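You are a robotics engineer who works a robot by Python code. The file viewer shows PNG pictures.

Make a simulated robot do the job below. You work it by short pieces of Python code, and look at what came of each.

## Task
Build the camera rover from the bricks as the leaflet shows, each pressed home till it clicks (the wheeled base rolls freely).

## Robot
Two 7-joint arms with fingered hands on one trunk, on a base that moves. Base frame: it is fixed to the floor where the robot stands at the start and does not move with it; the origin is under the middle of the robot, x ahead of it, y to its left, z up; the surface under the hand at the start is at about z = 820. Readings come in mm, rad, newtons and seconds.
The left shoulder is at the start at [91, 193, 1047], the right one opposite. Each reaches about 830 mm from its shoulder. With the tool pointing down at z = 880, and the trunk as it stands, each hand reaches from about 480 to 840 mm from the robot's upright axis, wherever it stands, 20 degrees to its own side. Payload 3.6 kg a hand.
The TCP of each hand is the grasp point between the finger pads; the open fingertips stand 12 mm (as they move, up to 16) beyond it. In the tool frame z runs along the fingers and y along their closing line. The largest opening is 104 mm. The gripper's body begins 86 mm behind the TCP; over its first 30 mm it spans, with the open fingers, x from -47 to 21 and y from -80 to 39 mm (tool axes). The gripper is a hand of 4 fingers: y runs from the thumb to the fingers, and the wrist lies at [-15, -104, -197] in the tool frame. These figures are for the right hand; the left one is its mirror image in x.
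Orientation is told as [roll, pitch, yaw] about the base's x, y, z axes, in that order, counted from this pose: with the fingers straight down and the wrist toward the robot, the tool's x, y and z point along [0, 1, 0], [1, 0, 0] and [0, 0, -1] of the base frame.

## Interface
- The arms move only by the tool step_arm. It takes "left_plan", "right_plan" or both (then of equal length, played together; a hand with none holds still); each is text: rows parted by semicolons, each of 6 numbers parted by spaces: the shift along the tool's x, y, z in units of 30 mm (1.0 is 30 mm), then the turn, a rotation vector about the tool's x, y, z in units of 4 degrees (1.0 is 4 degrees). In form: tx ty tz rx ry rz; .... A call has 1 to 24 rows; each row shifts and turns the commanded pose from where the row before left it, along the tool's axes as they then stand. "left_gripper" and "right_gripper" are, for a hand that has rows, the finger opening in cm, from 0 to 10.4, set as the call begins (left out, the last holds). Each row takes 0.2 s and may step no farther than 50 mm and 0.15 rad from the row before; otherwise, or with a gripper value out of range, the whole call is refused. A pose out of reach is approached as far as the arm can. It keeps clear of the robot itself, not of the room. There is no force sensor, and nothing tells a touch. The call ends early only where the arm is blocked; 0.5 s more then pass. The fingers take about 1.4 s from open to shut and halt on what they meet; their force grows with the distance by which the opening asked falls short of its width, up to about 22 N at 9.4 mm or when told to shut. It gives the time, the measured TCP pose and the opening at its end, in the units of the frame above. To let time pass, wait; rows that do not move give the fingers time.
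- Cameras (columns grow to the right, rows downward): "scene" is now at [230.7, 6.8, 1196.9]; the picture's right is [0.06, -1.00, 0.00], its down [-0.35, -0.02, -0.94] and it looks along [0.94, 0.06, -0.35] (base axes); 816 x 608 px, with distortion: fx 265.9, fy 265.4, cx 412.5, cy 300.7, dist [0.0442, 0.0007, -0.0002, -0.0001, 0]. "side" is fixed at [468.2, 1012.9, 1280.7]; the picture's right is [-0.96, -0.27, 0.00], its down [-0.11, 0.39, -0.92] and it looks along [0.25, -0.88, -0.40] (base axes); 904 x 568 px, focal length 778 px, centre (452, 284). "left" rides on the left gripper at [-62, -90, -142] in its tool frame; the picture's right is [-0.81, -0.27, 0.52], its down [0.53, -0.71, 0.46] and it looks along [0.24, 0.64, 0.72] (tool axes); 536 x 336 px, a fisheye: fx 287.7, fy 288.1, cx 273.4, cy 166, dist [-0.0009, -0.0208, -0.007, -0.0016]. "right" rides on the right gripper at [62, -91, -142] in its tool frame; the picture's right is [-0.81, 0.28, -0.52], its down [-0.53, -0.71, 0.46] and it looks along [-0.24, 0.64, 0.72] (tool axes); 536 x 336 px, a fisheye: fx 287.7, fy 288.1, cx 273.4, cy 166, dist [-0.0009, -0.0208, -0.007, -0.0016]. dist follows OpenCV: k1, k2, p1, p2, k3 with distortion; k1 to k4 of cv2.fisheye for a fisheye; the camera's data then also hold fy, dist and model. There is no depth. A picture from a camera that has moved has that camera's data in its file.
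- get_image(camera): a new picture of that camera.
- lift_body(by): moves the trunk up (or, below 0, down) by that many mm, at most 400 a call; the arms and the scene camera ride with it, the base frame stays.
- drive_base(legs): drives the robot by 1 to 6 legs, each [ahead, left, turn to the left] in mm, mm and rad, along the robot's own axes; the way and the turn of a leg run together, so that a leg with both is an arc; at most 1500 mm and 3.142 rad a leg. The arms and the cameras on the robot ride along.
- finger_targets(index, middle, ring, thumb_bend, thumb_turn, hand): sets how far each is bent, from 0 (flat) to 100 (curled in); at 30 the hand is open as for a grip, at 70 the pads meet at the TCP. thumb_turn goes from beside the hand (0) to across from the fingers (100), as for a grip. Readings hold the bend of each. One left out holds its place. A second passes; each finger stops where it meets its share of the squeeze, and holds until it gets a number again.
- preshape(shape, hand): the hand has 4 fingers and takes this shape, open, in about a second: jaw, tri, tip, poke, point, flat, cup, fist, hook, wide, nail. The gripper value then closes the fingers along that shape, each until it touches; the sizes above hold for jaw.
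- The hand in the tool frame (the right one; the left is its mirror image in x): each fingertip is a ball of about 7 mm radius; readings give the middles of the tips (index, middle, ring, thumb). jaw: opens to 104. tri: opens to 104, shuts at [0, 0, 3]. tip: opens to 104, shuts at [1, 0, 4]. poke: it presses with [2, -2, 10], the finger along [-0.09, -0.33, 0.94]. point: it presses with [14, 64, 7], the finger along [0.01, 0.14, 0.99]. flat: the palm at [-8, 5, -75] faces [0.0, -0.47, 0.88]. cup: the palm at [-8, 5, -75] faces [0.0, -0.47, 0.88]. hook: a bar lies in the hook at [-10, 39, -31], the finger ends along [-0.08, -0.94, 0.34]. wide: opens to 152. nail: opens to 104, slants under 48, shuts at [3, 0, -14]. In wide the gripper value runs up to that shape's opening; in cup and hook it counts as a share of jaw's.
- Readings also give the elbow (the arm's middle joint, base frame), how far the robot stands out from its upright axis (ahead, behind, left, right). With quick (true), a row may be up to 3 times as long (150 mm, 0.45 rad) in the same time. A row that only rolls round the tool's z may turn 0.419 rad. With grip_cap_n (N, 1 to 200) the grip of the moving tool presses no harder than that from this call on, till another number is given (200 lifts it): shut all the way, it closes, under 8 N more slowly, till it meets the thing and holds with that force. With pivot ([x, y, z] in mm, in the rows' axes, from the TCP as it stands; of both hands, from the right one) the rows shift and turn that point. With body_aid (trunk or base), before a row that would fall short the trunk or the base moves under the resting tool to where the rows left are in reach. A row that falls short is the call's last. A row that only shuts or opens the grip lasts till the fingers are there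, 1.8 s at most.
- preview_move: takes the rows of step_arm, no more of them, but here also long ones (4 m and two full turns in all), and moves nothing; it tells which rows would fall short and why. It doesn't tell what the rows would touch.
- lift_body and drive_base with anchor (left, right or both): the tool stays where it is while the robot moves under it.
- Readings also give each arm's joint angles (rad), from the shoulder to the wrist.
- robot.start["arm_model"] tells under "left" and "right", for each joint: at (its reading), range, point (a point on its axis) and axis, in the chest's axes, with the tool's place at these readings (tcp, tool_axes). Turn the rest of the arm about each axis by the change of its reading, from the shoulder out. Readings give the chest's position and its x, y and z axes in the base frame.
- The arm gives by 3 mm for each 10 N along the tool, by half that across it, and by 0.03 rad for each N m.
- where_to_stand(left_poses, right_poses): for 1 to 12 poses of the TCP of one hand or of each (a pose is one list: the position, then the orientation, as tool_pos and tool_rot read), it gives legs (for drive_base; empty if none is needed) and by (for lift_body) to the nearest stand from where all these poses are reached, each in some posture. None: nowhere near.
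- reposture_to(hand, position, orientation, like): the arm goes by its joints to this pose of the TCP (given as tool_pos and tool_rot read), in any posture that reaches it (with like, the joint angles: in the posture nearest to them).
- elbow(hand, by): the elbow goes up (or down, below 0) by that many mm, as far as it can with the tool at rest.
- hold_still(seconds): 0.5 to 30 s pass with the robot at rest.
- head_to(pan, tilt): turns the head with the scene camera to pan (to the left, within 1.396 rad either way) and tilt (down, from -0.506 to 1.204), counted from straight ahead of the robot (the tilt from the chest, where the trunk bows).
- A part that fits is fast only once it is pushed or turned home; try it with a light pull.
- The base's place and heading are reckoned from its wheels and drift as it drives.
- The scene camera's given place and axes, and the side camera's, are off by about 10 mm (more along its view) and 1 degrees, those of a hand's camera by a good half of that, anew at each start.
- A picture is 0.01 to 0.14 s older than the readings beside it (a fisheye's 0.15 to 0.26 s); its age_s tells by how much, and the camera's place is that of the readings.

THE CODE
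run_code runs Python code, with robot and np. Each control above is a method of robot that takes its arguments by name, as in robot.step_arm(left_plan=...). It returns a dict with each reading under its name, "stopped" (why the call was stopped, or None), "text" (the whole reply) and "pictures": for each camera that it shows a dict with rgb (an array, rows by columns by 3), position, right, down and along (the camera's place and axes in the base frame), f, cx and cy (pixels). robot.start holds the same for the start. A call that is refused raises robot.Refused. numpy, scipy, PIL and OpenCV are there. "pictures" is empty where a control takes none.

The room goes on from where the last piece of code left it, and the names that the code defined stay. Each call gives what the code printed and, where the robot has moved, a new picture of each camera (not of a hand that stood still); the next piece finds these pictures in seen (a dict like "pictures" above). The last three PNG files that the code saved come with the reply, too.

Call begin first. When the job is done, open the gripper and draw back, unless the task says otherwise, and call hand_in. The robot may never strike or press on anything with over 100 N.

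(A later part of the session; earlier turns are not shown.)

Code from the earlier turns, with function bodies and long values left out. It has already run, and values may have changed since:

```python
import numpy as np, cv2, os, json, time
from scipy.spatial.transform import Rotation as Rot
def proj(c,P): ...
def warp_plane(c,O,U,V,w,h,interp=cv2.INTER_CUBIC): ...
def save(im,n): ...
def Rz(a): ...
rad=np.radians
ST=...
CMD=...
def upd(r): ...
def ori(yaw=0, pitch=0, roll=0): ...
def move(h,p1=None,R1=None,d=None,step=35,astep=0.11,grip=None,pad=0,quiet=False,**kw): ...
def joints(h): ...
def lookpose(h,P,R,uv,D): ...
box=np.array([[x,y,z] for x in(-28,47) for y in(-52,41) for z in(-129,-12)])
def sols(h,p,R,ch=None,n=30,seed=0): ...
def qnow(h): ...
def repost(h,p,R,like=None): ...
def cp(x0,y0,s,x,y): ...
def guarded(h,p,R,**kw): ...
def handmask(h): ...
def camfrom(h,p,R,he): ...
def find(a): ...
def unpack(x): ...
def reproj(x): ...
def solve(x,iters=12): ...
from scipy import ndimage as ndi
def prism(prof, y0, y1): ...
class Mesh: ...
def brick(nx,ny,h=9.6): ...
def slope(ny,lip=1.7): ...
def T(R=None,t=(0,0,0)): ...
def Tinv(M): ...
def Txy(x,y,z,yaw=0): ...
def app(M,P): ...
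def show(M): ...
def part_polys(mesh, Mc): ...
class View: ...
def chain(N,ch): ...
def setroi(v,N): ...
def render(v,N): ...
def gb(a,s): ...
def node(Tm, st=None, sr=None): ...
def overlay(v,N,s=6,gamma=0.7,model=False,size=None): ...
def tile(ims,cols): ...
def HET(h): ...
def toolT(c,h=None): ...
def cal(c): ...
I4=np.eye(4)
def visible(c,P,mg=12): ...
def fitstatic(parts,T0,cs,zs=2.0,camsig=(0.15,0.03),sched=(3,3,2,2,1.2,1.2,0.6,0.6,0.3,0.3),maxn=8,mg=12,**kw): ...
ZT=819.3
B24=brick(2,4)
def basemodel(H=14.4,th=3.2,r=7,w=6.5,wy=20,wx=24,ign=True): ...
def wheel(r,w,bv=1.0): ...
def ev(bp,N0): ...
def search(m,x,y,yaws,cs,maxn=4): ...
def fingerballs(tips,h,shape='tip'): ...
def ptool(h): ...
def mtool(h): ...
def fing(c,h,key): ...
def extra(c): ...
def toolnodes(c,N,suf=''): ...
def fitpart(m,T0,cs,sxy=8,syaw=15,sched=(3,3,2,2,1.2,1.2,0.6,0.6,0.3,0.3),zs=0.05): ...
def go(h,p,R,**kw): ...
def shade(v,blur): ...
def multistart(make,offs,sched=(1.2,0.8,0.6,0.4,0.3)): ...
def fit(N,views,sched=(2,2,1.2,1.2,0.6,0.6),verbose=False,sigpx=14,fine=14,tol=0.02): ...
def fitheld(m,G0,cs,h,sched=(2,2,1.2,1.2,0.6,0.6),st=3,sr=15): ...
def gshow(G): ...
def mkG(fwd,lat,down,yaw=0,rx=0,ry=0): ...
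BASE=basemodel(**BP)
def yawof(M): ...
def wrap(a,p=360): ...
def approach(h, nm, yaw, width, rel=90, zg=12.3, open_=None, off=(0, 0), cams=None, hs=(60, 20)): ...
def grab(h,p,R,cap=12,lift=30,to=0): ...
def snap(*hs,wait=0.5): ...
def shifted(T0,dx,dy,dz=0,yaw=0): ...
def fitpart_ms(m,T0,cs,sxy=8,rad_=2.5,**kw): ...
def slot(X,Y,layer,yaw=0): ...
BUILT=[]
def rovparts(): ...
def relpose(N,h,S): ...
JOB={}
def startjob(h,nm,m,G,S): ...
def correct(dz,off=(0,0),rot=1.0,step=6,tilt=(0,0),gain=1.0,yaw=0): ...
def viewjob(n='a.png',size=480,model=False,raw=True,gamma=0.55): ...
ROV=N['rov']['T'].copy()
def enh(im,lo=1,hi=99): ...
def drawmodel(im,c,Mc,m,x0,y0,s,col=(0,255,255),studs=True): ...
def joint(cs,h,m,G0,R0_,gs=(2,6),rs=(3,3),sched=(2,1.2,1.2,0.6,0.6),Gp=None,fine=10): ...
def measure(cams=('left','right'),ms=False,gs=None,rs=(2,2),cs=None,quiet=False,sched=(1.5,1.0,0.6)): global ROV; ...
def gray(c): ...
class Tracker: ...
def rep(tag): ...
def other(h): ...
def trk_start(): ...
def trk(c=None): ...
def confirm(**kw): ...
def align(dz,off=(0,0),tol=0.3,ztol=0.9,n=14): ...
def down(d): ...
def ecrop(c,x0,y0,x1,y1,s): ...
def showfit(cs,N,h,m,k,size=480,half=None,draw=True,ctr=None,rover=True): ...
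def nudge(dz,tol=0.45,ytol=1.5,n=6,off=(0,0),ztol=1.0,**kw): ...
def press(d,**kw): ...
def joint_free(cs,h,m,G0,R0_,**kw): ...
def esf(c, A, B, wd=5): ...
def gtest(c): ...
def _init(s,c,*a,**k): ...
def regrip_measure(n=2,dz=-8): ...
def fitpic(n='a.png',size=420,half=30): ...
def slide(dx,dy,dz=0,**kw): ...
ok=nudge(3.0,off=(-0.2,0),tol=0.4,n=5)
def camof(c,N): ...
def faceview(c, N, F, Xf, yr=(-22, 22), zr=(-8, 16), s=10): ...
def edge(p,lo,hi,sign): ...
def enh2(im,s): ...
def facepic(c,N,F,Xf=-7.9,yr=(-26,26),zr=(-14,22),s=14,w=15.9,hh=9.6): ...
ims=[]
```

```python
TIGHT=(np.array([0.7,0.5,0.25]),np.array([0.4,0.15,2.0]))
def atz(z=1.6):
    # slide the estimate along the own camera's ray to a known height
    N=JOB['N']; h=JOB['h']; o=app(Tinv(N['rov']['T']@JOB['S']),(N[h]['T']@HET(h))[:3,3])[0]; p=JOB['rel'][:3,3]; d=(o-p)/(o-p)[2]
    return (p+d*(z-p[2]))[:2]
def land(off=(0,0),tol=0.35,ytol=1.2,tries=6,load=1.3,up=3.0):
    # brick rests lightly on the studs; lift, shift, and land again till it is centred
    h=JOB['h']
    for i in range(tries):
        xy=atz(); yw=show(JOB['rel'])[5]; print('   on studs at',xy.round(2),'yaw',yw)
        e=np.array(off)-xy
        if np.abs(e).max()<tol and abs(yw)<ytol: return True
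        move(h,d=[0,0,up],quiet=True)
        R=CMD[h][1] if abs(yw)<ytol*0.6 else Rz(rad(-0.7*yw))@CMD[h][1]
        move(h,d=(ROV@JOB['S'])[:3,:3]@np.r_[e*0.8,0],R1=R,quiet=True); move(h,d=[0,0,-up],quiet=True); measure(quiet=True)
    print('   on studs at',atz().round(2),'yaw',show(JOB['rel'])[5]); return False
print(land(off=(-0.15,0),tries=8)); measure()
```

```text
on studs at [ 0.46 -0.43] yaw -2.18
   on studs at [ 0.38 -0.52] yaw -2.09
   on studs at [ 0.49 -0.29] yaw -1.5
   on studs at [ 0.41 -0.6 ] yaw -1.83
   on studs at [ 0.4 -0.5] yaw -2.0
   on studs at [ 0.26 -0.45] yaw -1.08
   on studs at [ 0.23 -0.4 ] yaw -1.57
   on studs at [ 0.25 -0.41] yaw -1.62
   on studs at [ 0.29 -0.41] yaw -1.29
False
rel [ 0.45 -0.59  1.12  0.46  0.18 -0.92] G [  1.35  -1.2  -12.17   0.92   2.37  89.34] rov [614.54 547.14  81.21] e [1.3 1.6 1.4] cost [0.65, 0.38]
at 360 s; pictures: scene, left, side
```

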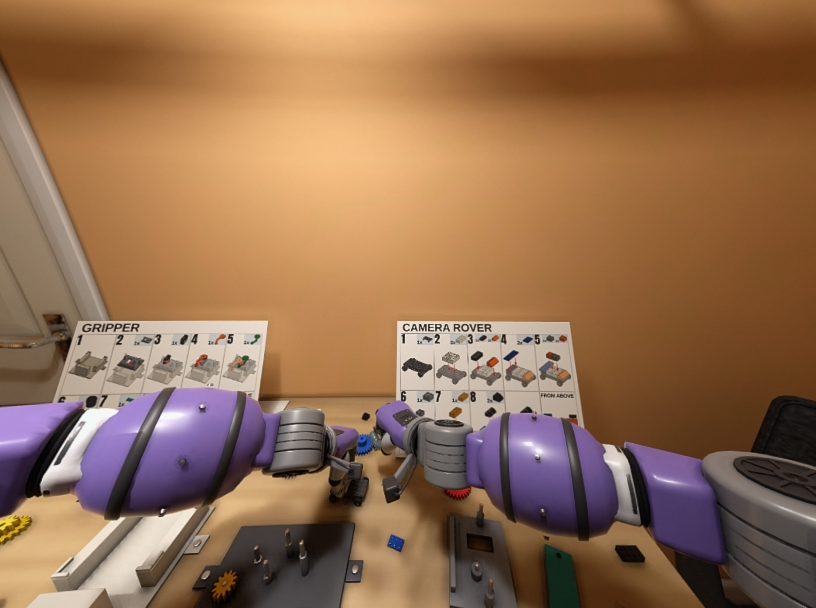

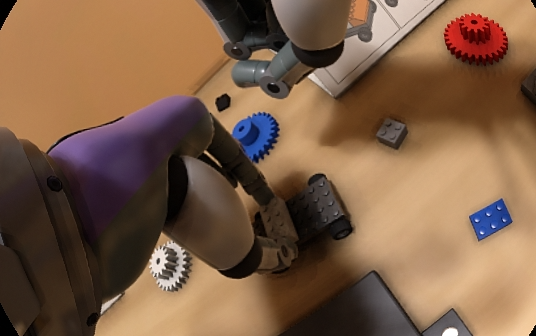

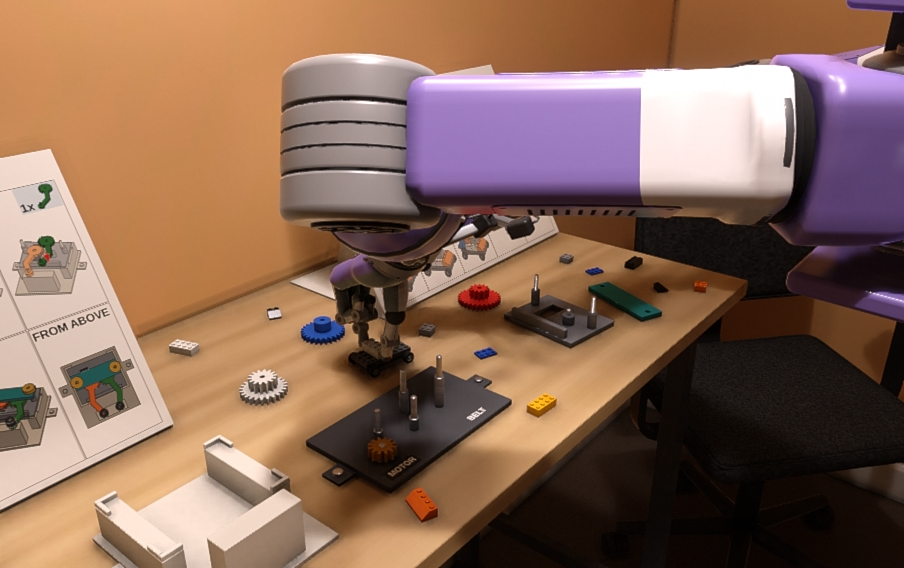

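```python
c0=JOB['cs']
move('left',d=[0,0,6],step=2); cs=snap('left','right')
N,vs,cost=joint_free(cs,'left',B24,JOB['G'],ROV); print(show(N['rov']['T']),show(relpose(N,'left',JOB['S'])),gshow(N['g']['T']))
save(tile([ecrop(c[1],85,145,195,265,4) for c in(c0,cs)]+[ecrop(c[0],245,160,365,280,4) for c in(c0,cs)],4),'a.png')
```

```text
left [613.9 555.3 853.3] [ 2.1 -0.7 -9.1] err [ 0.1  0.5 -0.1] [-0.11  0.21 -0.38] open 24.2 stop None t 360.7
[614.79 546.48 822.81  -1.76   0.75  81.98] [ 0.73 -1.86  1.1   2.03 -0.39 -1.95] [  3.05  -0.76 -13.68   0.9    2.36  89.09]
at 361 s; pictures: scene, left, side, a.png
```

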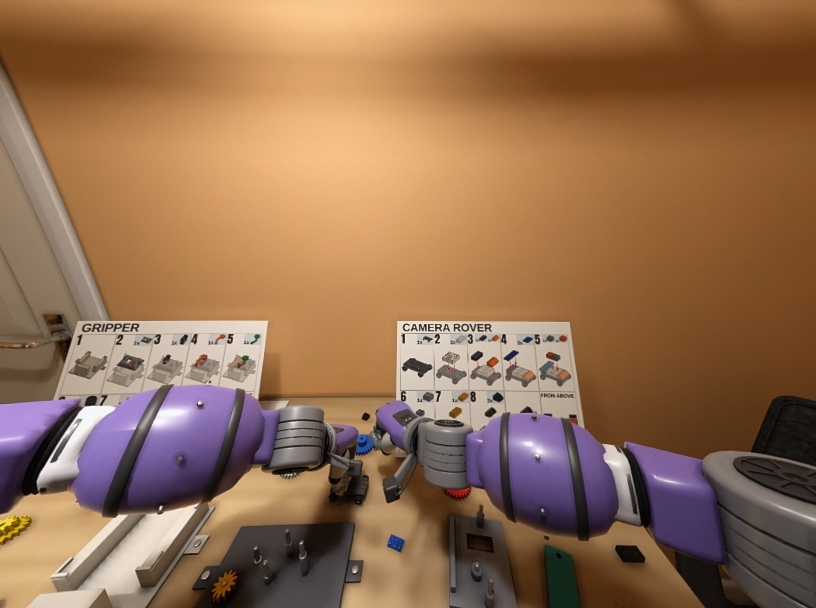

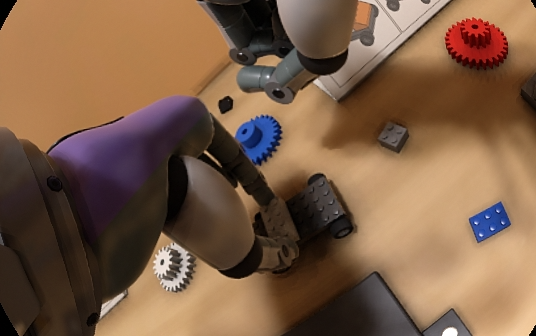

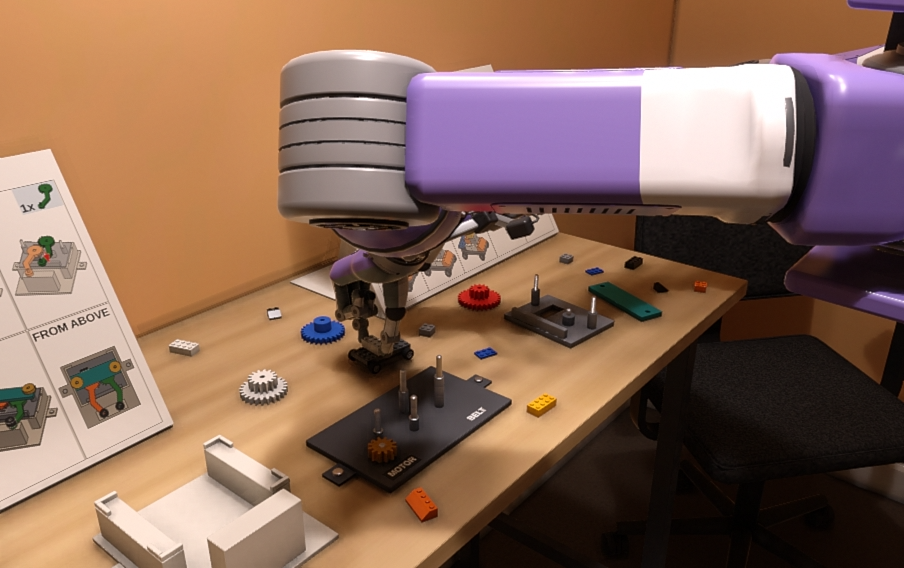

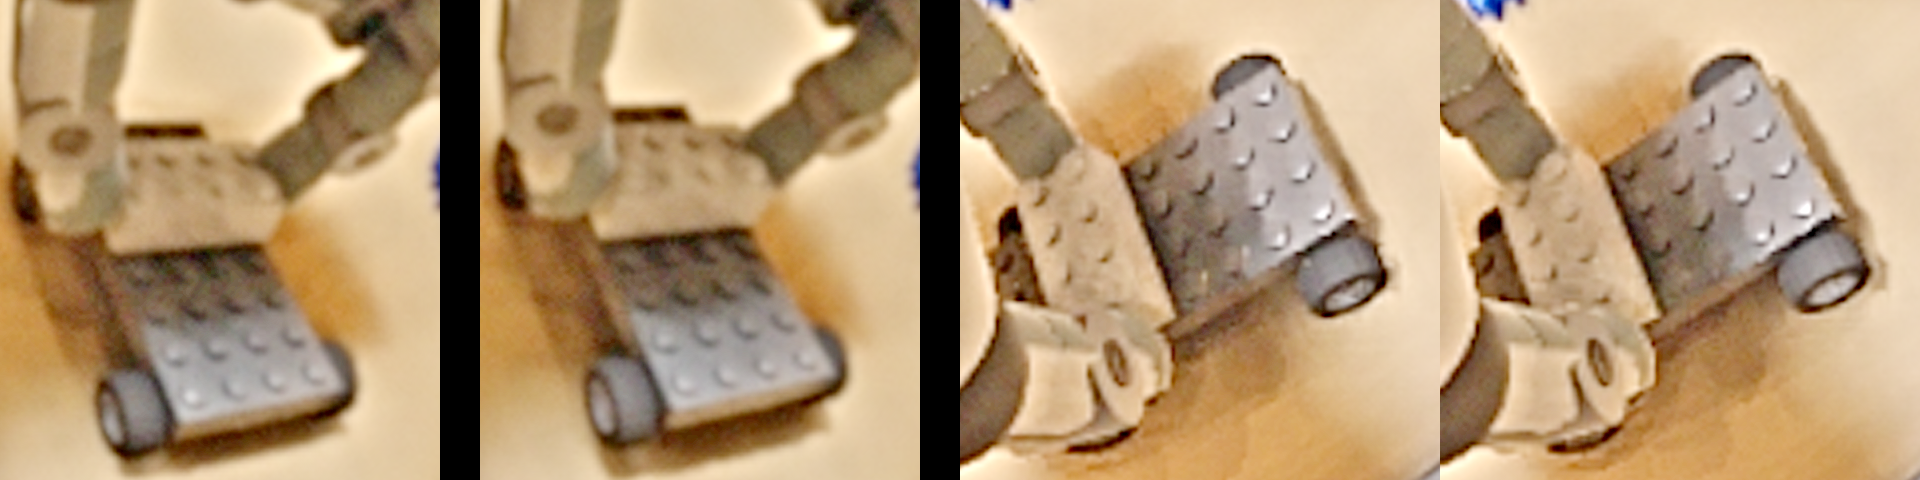

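```python
def gapedge(k=None,Xf=-7.9,sign=-1,ys=((12,5),(-5,-11)),F=None,cs=None,N=None):
    cs=cs or JOB['cs']; N=N or JOB['N']; F=JOB['S'] if F is None else F; out=[]
    for c in cs:
        im=faceview(c,N,F,Xf).astype(float).mean(-1)
        out.append(np.round([16-edge(im[:,int((22-a)*10):int((22-b)*10)].mean(1),110,200,sign)/10 for a,b in ys],2))
    return out
move('left',d=[0,0,-6],step=2,quiet=True); measure(); print(gapedge())
for i in range(4):
    press(2.0); print('   edges own/obs',gapedge())
fitpic()
```

```text
rel [ 0.46 -0.61  1.14  0.56  0.17 -1.35] G [  1.56  -0.89 -12.13   0.99   2.37  88.55] rov [613.94 547.55  80.86] e [0.5 1.7 1.4] cost [0.68, 0.42]
[array([2.09, 1.53]), array([1.5 , 1.58])]
rel [ 0.72 -1.03  0.56  0.28  0.11 -1.29] G [  1.7   -0.67 -12.04   0.94   2.37  88.74] rov [613.81 546.1   80.98] e [0.5 0.3 2.7] cost [0.62, 0.38]
   edges own/obs [array([2.11, 1.19]), array([1.55, 1.69])]
rel [ 1.04 -1.43 -0.03  0.27  0.11 -1.23] G [  1.56  -0.38 -12.01   0.92   2.37  88.71] rov [614.54 546.29  80.9 ] e [1.8 0.4 4.1] cost [0.7, 0.4]
   edges own/obs [array([1.91, 1.47]), array([1.2 , 1.21])]
rel [ 1.21 -1.67 -0.47  0.14  0.11 -0.8 ] G [  1.73  -0.36 -11.88   0.92   2.37  89.21] rov [614.77 545.33  80.96] e [ 2.1 -0.4  5.5] cost [0.59, 0.44]
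   edges own/obs [array([1.84, 1.55]), array([1.12, 1.08])]
rel [ 1.23 -1.68 -0.74  0.15  0.22 -0.92] G [  1.86  -0.32 -11.85   0.97   2.37  89.02] rov [614.76 545.18  80.88] e [ 2.  -0.5  7.2] cost [0.62, 0.46]
   edges own/obs [array([1.6 , 1.54]), array([1.  , 1.04])]
at 367 s; pictures: scene, left, side, a.png
```

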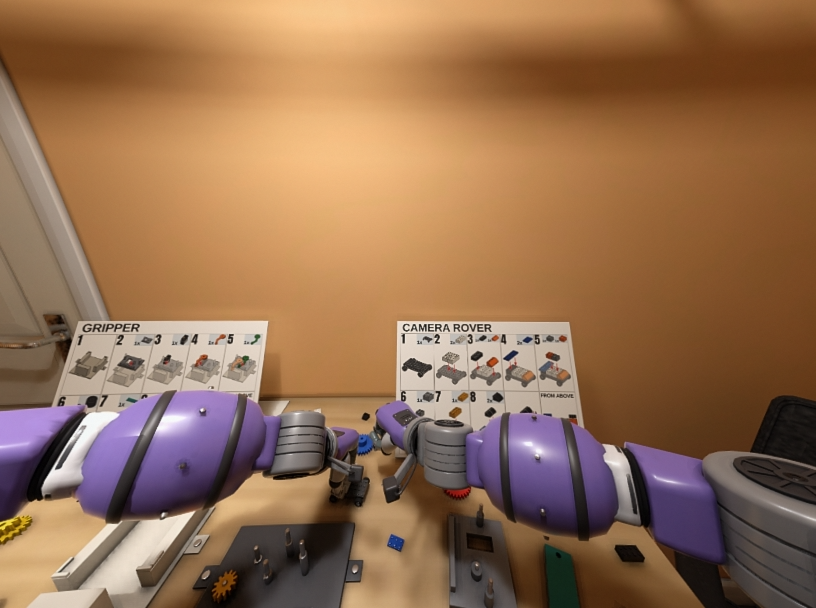

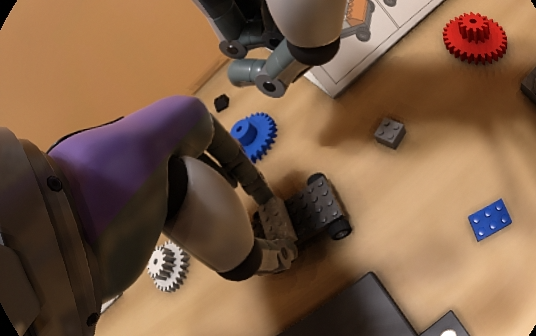

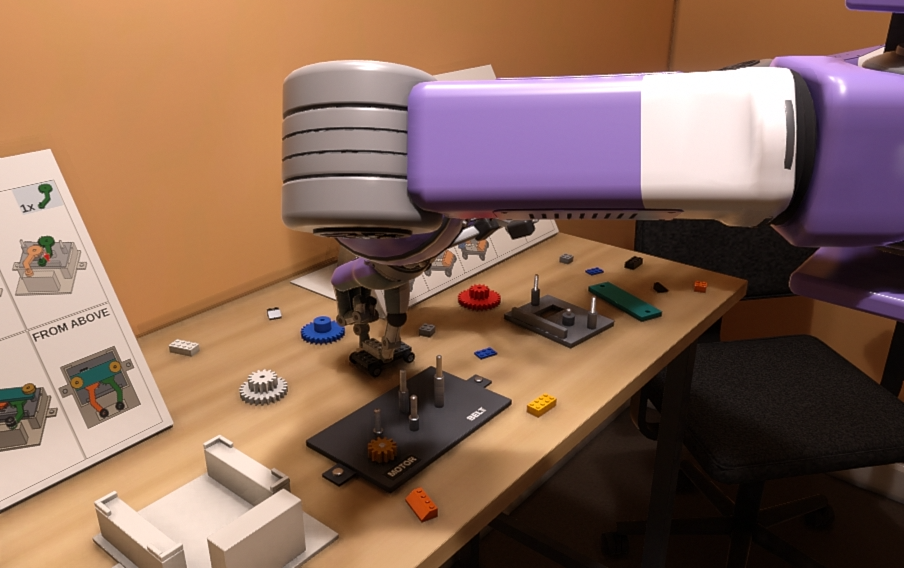

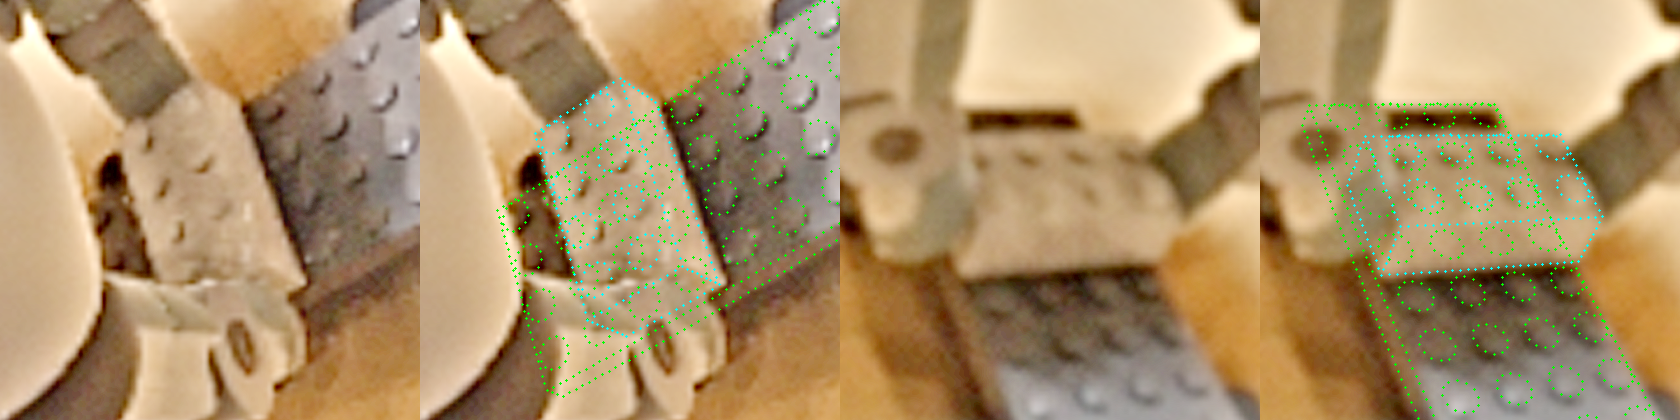

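```python
LOOSE=(np.array([1.5,1.5,1.5]),np.array([0.6,0.4,2.0]))
for i in range(3):
    press(2.0,gs=LOOSE); print('   edges own/obs',gapedge(),ST['left_fingertips'][0],ST['left_fingertips'][3],ST['left_opening'])
fitpic()
```

```text
rel [ 0.97 -1.43 -0.02 -0.01  0.21 -1.16] G [  1.52  -0.51 -10.11   0.8    2.37  88.72] rov [614.29 545.41  80.84] e [ 1.7 -0.3  8.2] cost [0.67, 0.38]
   edges own/obs [array([1.48, 1.72]), array([1.05, 1.2 ])] [0.1, 19.2, 4.0] [0.3, -21.0, 3.1] 27.5
rel [ 1.58 -1.52 -8.21  0.42  0.24  0.12] G [  2.32  -0.43 -10.79   0.99   2.37  90.05] rov [614.21 544.21  80.92] e [ 1.  -0.9  2.7] cost [0.78, 0.43]
   edges own/obs [array([1.27, 1.19]), array([1.42, 1.56])] [-0.1, 18.9, 3.7] [-0.5, -17.9, 1.5] 26.2
rel [ 1.61 -2.8  -7.91  0.3   0.18 -0.54] G [ 3.24 -0.29 -9.73  0.97  2.31 89.7 ] rov [613.71 544.7   81.24] e [ 0.8 -0.6  3.9] cost [0.74, 0.42]
   edges own/obs [array([1.2 , 0.86]), array([1.27, 1.18])] [-0.1, 18.9, 3.7] [-0.5, -17.9, 1.5] 25.9
at 371 s; pictures: scene, left, side, a.png
```

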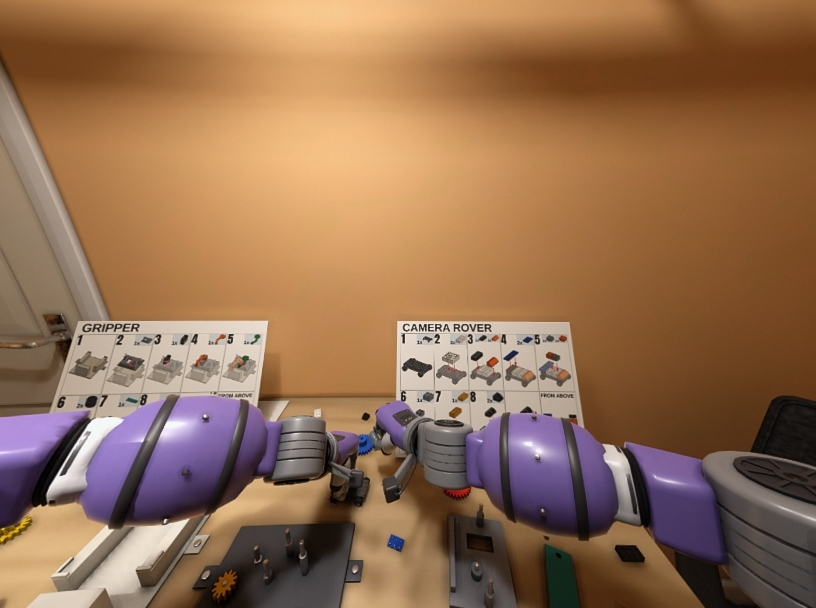

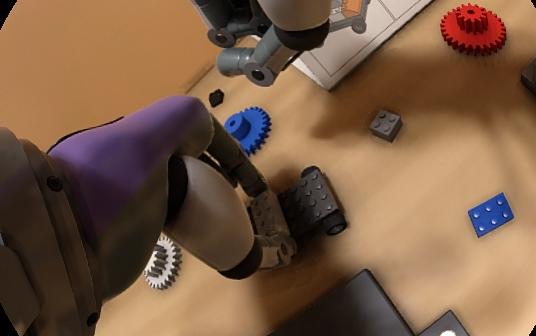

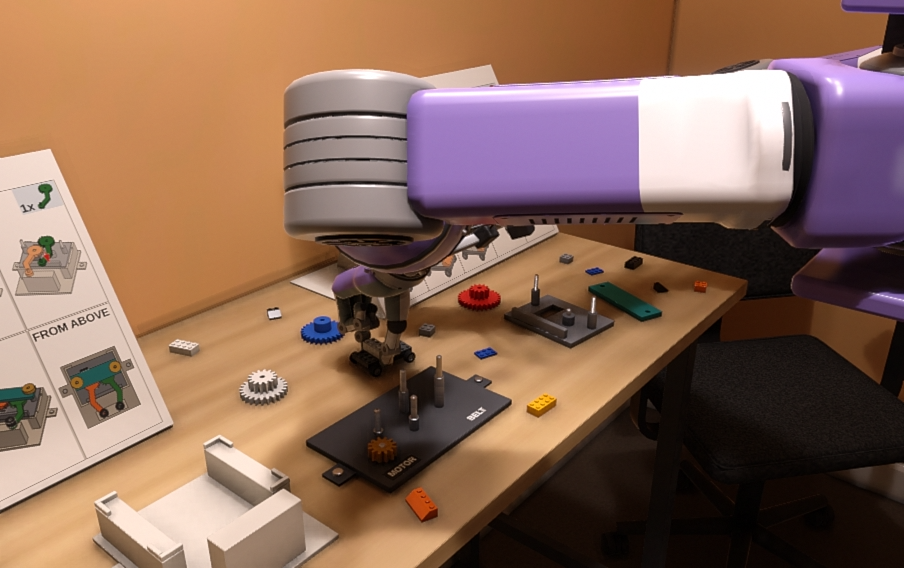

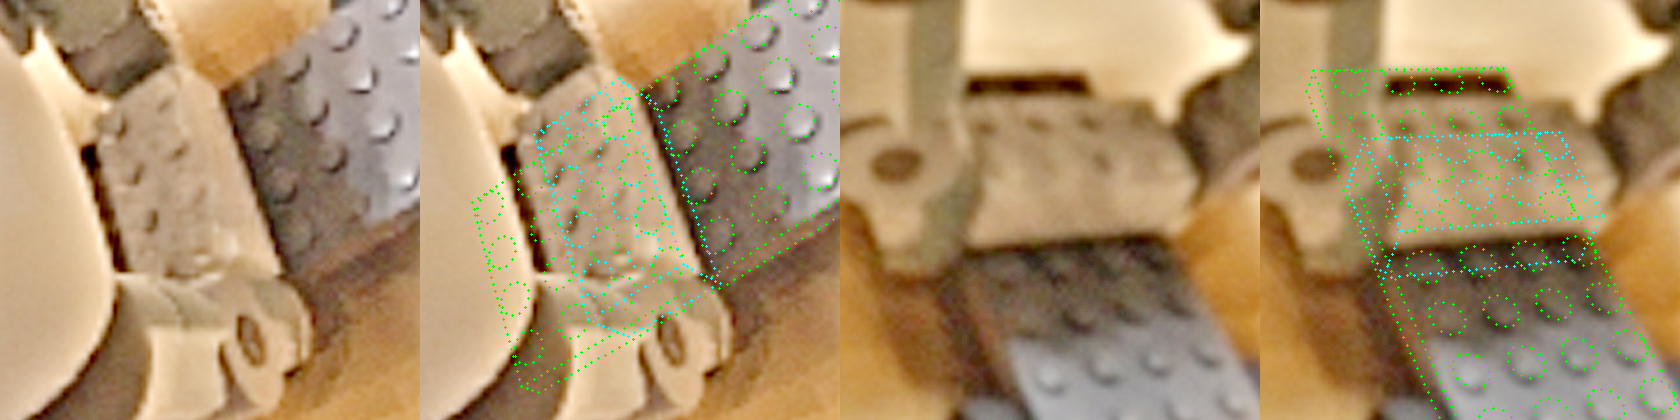

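```python
move('left',d=[0,0,3],step=1.5,quiet=True)
move('left',grip=46,pad=3,quiet=True)
move('left',d=[0,0,50],step=8)
go('right',[560,330,960],ori(30,-20),quiet=True)
move('left',d=[0,0,40],step=20,quiet=True); r=upd(robot.preshape(shape='fist',hand='left'))
Pb=ROV[:3,3]+[0,0,18]; IN=[]
for yaw,pitch,roll,D,uv_ in [(5,0,0,215,(365,165)),(20,-35,0,225,(365,200)),(-25,-40,0,225,(365,200))]:
    R=ori(yaw,pitch,roll); p=lookpose('left',Pb,R,uv_,D); zmin=(p+box@R.T)[:,2].min(); print(np.round(p),zmin)
    if zmin<890: p[2]+=890-zmin
    if guarded('left',p,R,quiet=True): IN.append(snap('left')[0])
def inspect(cs,parts,free,R0_,gs=(1,np.array([2,2,2])),zs=0.3):
    # parts: [(name,mesh,pose)] on the base; the named ones are fitted freely
    N={'rov':node(R0_,[3,3,zs],[0.05,0.05,3])}; objs=[(['rov'],BASE+[(m,L) for n,m,L in parts if n not in free])]
    for n,m,L in parts:
        if n in free: N[n]=node(np.eye(4),*gs); objs.append((['rov',L,n],[(m,I4)]))
    vs=[]
    for i,c in enumerate(cs):
        toolnodes(c,N,str(i)); vs.append(View(c,[c['name']+str(i),HET(c['name'])],objs,fing(c,'left','left%d'%i)+fing(c,'right','right%d'%i),extra=extra(c),pad=10))
    cost=fit(N,vs,(2,1.2,1.2,0.6,0.6),fine=12)
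    for n in free: print(n,show(N[n]['T']),'sd',N[n]['sd'].round(2))
    return N,[v for v in vs if v.roi]
N,vs=inspect(IN,[('white1',B24,JOB['S'])],['white1'],ROV); ROV=N['rov']['T'].copy(); print(show(ROV))
save(tile([ecrop(v.c,v.roi[0],v.roi[1],v.roi[2],v.roi[3],5) for v in vs],3),'a.png')
```

```text
left [613.8 555.7 886. ] [ 2.2 -0.7 -9.1] err [ 0.1  0.9 -0.4] [-0.    0.2  -0.38] open 46.6 stop None t 375.3
[584. 609. 877.] 889.2446548495595
[556. 580. 881.] 860.5797102599605
[595. 612. 877.] 852.522412834733
white1 [ 0.05 -0.1   1.33  0.31 -0.27  0.25] sd [0.07 0.09 0.07 0.16 0.31 0.16]
[614.59 545.6  818.68  -0.25   0.08  80.51]
at 386 s; pictures: scene, right, left, side, a.png
```

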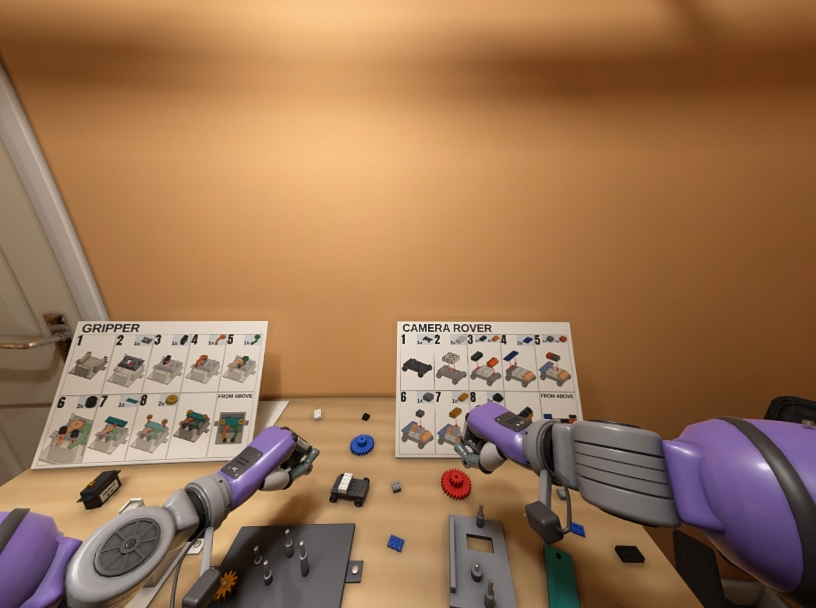

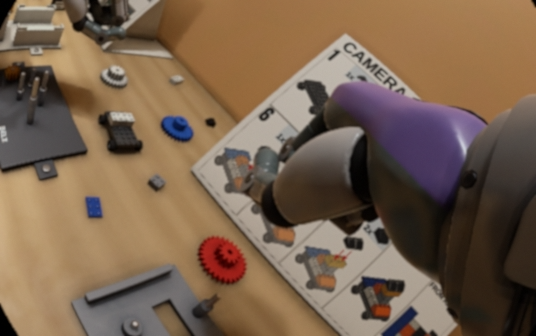

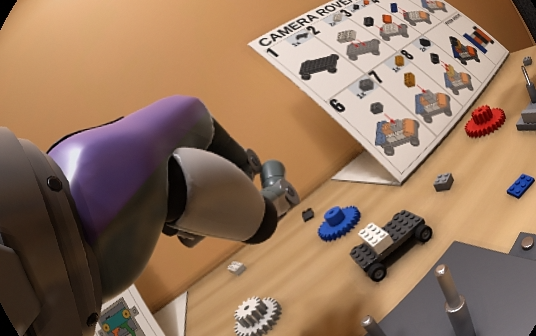

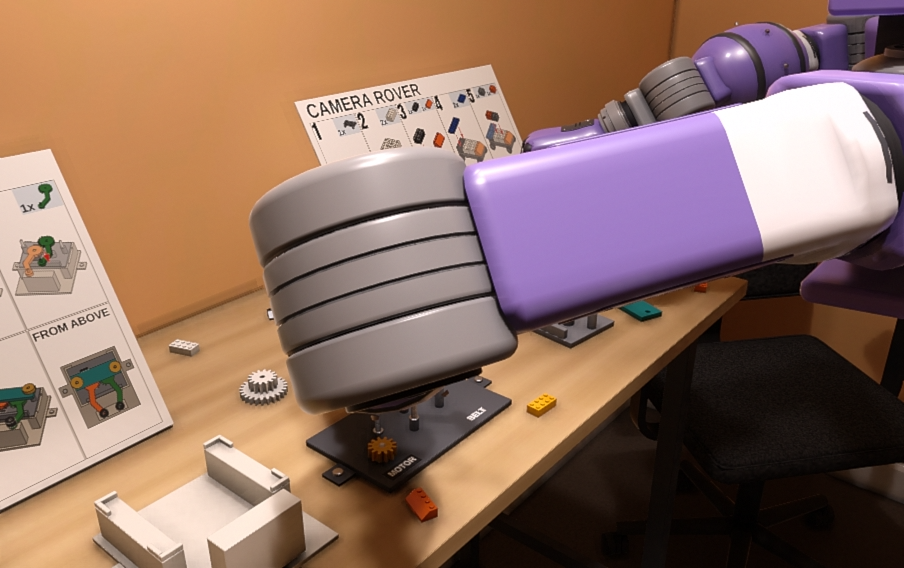

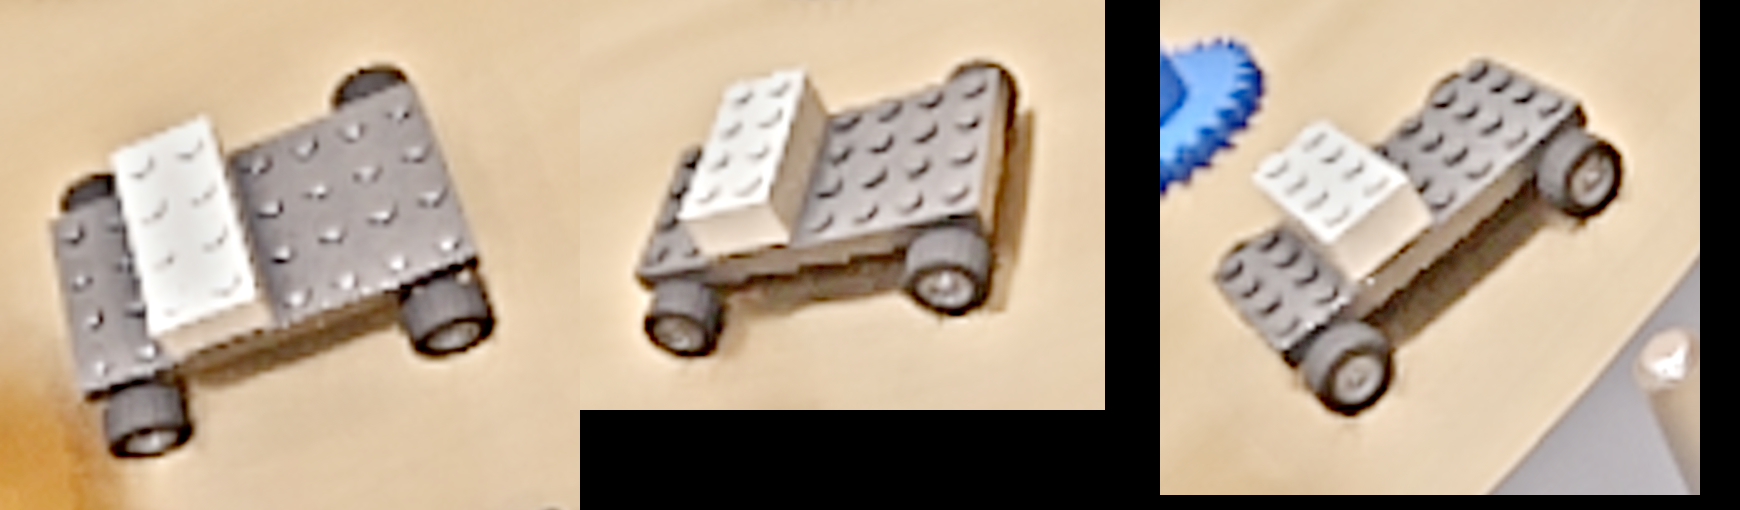

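```python
move('left',d=[0,0,50],step=15,quiet=True)
ROV[2,3]=ZT; ROV[:3,:3]=Rz(rad(yawof(ROV)))
R=ori(-10,-15); p=lookpose('left',[612,553,870],R,(400,170),300); print(p); go('left',p,R); joints('left')
go('right',[570,450,930],ori(60)); go('right',[610,520,900],ori(80.5)); joints('right')
ims=[]
for sh in('poke','tip','tri'):
    r=upd(robot.preshape(shape=sh,hand='right'))
    if sh!='poke': r=move('right',grip=0,pad=3,quiet=True,grip_cap_n=200)
    print(sh,r['right_fingertips'],r['right_bend']); c=snap('left')[0]; u=proj(cal(c),[610,520,940])[0]; ims.append(ecrop(c,u[0]-90,u[1]-90,u[0]+90,u[1]+90,3))
save(tile(ims,3),'a.png')
```

```text
[552.45  662.261 975.754]
left [552.6 664.4 975.6] [ -0.2 -14.8 -10.1] err [ 0.1  2.2 -0.2] [-0.13  0.24 -0.19] open 0.0 stop None t 388.3
left [ 2.487  1.274 -2.176  2.244  0.698 -0.801  1.199] elbow [ 216.  912. 1207.]
right [570.7 450.8 932.5] [-0.2 -0.1 59.6] err [0.7 0.8 2.5] [ 0.01 -0.21 -0.36] open 0.1 stop None t 390.1
right [608.8 519.  901. ] [ 0.2  0.2 80.6] err [-1.2 -1.   1. ] [-0.2   0.21  0.11] open 0.1 stop None t 391.4
right [ 1.981  0.206 -1.702  1.14   1.934 -0.853 -0.63 ] elbow [ 417.  202. 1146.]
poke [[1.1, 6.4, 4.9], [-8.4, -3.6, -43.4], [-25.6, -7.1, -49.2], [12.4, 0.9, -39.6]] [66.0, 90.0, 92.0, 100.0, 92.0]
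tip [[2.2, 1.3, 3.2], [-9.4, -2.5, -53.9], [-24.9, -7.0, -62.2], [-2.7, -4.0, 1.8]] [71.0, 97.0, 99.0, 71.0, 100.0]
tri [[9.3, 50.1, 4.0], [-8.6, 3.5, 5.6], [-25.4, -7.3, -54.4], [1.2, -4.9, 3.9]] [37.0, 71.0, 95.0, 74.0, 100.0]
at 408 s; pictures: scene, right, left, side, a.png
```

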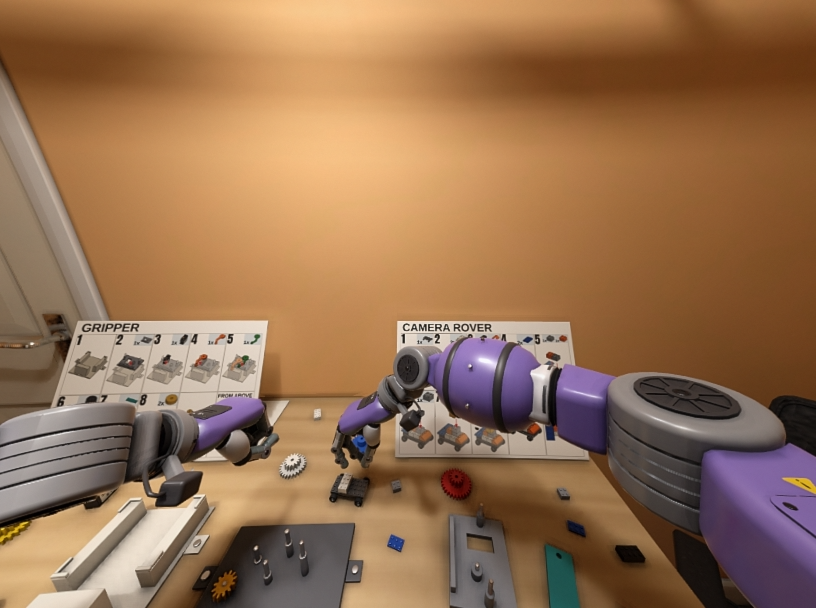

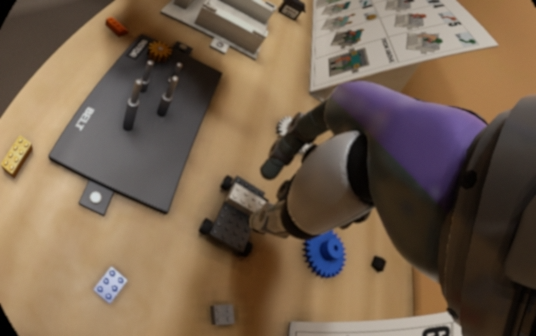

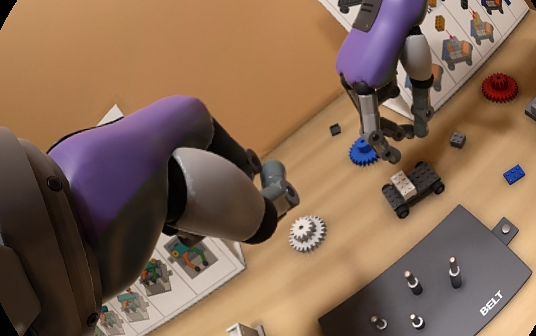

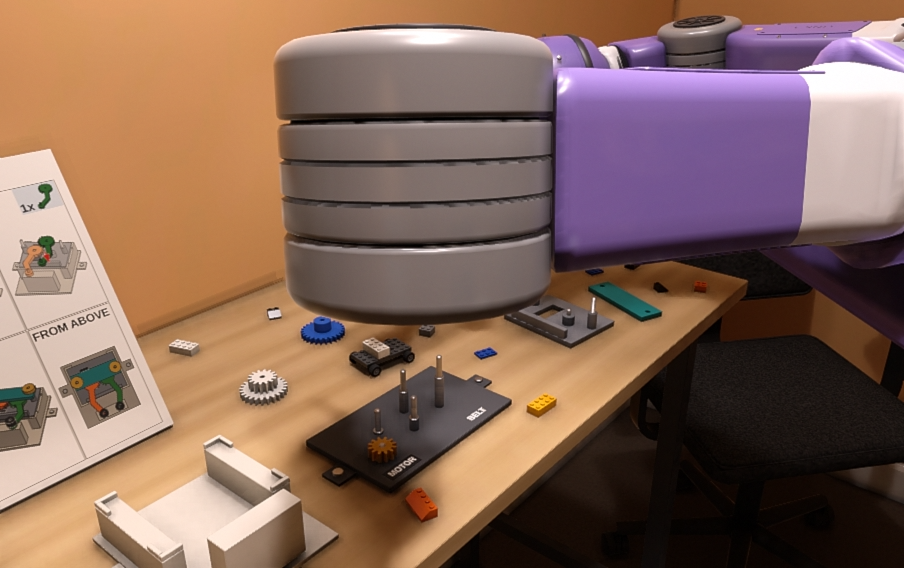

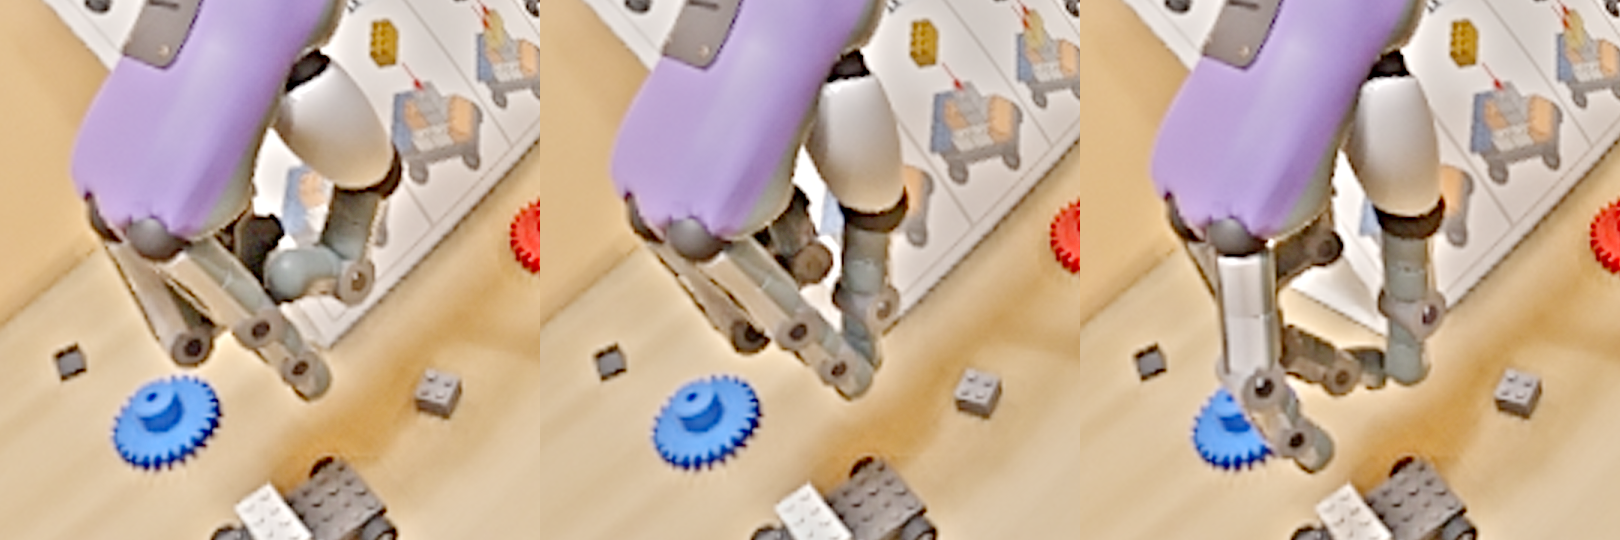

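```python
r=upd(robot.preshape(shape='poke',hand='right')); upd(robot.hold_still(seconds=1)); print(ST['right_fingertips'],ST['right_bend'])
def pokeR(h,yaw):
    f=np.array([-0.09 if h=='right' else 0.09,-0.33,0.94]); f/=np.linalg.norm(f); R=ori(yaw); a=R@f; b=np.array([0,0,-1.])
    ax=np.cross(a,b); return Rot.from_rotvec(ax/np.linalg.norm(ax)*np.arccos(a@b)).as_matrix()@R
_fb=fingerballs
def fingerballs(tips,h,shape='tip'):
    if shape!='poke': return _fb(tips,h,shape)
    f=np.array([-0.09 if h=='right' else 0.09,-0.33,0.94]); return np.array([np.r_[tips[0]-f*t,7.8+min(t,15)*0.1] for t in np.arange(0,60,3.)])
pt=np.array(ST['right_fingertips'][0]); Rp=pokeR('right',80.5)
top=app(ROV@JOB['S'],[0,0,9.6+1.3+1.7])[0]
go('right',top+[0,0,7+30]-Rp@pt,Rp); go('right',top+[0,0,7+8]-Rp@pt,Rp,step=8); joints('right')
R=ori(-5,-20); p=lookpose('left',top,R,(400,190),245); print(p); go('left',p,R,step=15)
cs=snap('left','right')
def seat(cs,nm,m,S,built=None):
    N,vs=inspect(cs,(BUILT if built is None else built)+[(nm,m,S)],[nm],ROV,gs=(np.array([0.03,0.03,2]),np.array([1,1,0.05])),zs=0.3); return N,vs
N,vs=seat(cs[:1],'white1',B24,JOB['S']); print(show(N['rov']['T']))
ims=[]
for c in cs:
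    cc=cal(c); u=proj(cc,top)[0]; im=ecrop(c,u[0]-55,u[1]-55,u[0]+55,u[1]+55,5); b=app(toolT(c,'right'),c['tips']['right'][0])[0]
    for P,col,rr in((b,(255,0,0),7),(top,(0,0,255),1),(b*[1,1,0]+[0,0,top[2]],(0,255,0),1)):
        q=(proj(cc,P)[0]-u+55)*5; cv2.circle(im,(int(q[0]),int(q[1])),int(rr*288/np.linalg.norm(P-cc['position'])*5),col,1)
    ims.append(im)
save(tile(ims,2),'a.png')
```

```text
[[2.0, 0.9, 2.8], [-8.4, -4.0, -46.1], [-25.0, -7.4, -55.3], [7.0, -2.4, -40.2]] [71.0, 93.0, 95.0, 100.0, 100.0]
right [619.4 551.  887.9] [  5.5 -19.3  79.6] err [ 1.6 -0.4  0.4] [0.05 0.02 0.02] open 0.0 stop None t 412.1
right [619.5 551.3 865.9] [  5.4 -19.3  79.6] err [ 1.7 -0.1  0.4] [ 0.03 -0.09 -0.01] open 0.0 stop None t 413.0
right [ 1.705  0.185 -1.449  0.951  2.138 -0.782 -1.047] elbow [ 400.  207. 1066.]
[586.05  638.531 920.631]
left [586.4 638.5 919.5] [ -0.3 -20.   -5.1] err [ 0.4 -0.1 -1.1] [-0.27  0.03 -0.2 ] open 0.0 stop None t 414.5
white1 [ 0.   -0.    1.59 -0.48  0.53 -0.  ] sd [0.03 0.03 0.29 0.71 0.42 0.05]
[614.47 545.04 819.25  -0.03  -0.    80.57]
at 415 s; pictures: scene, right, left, side, a.png
```

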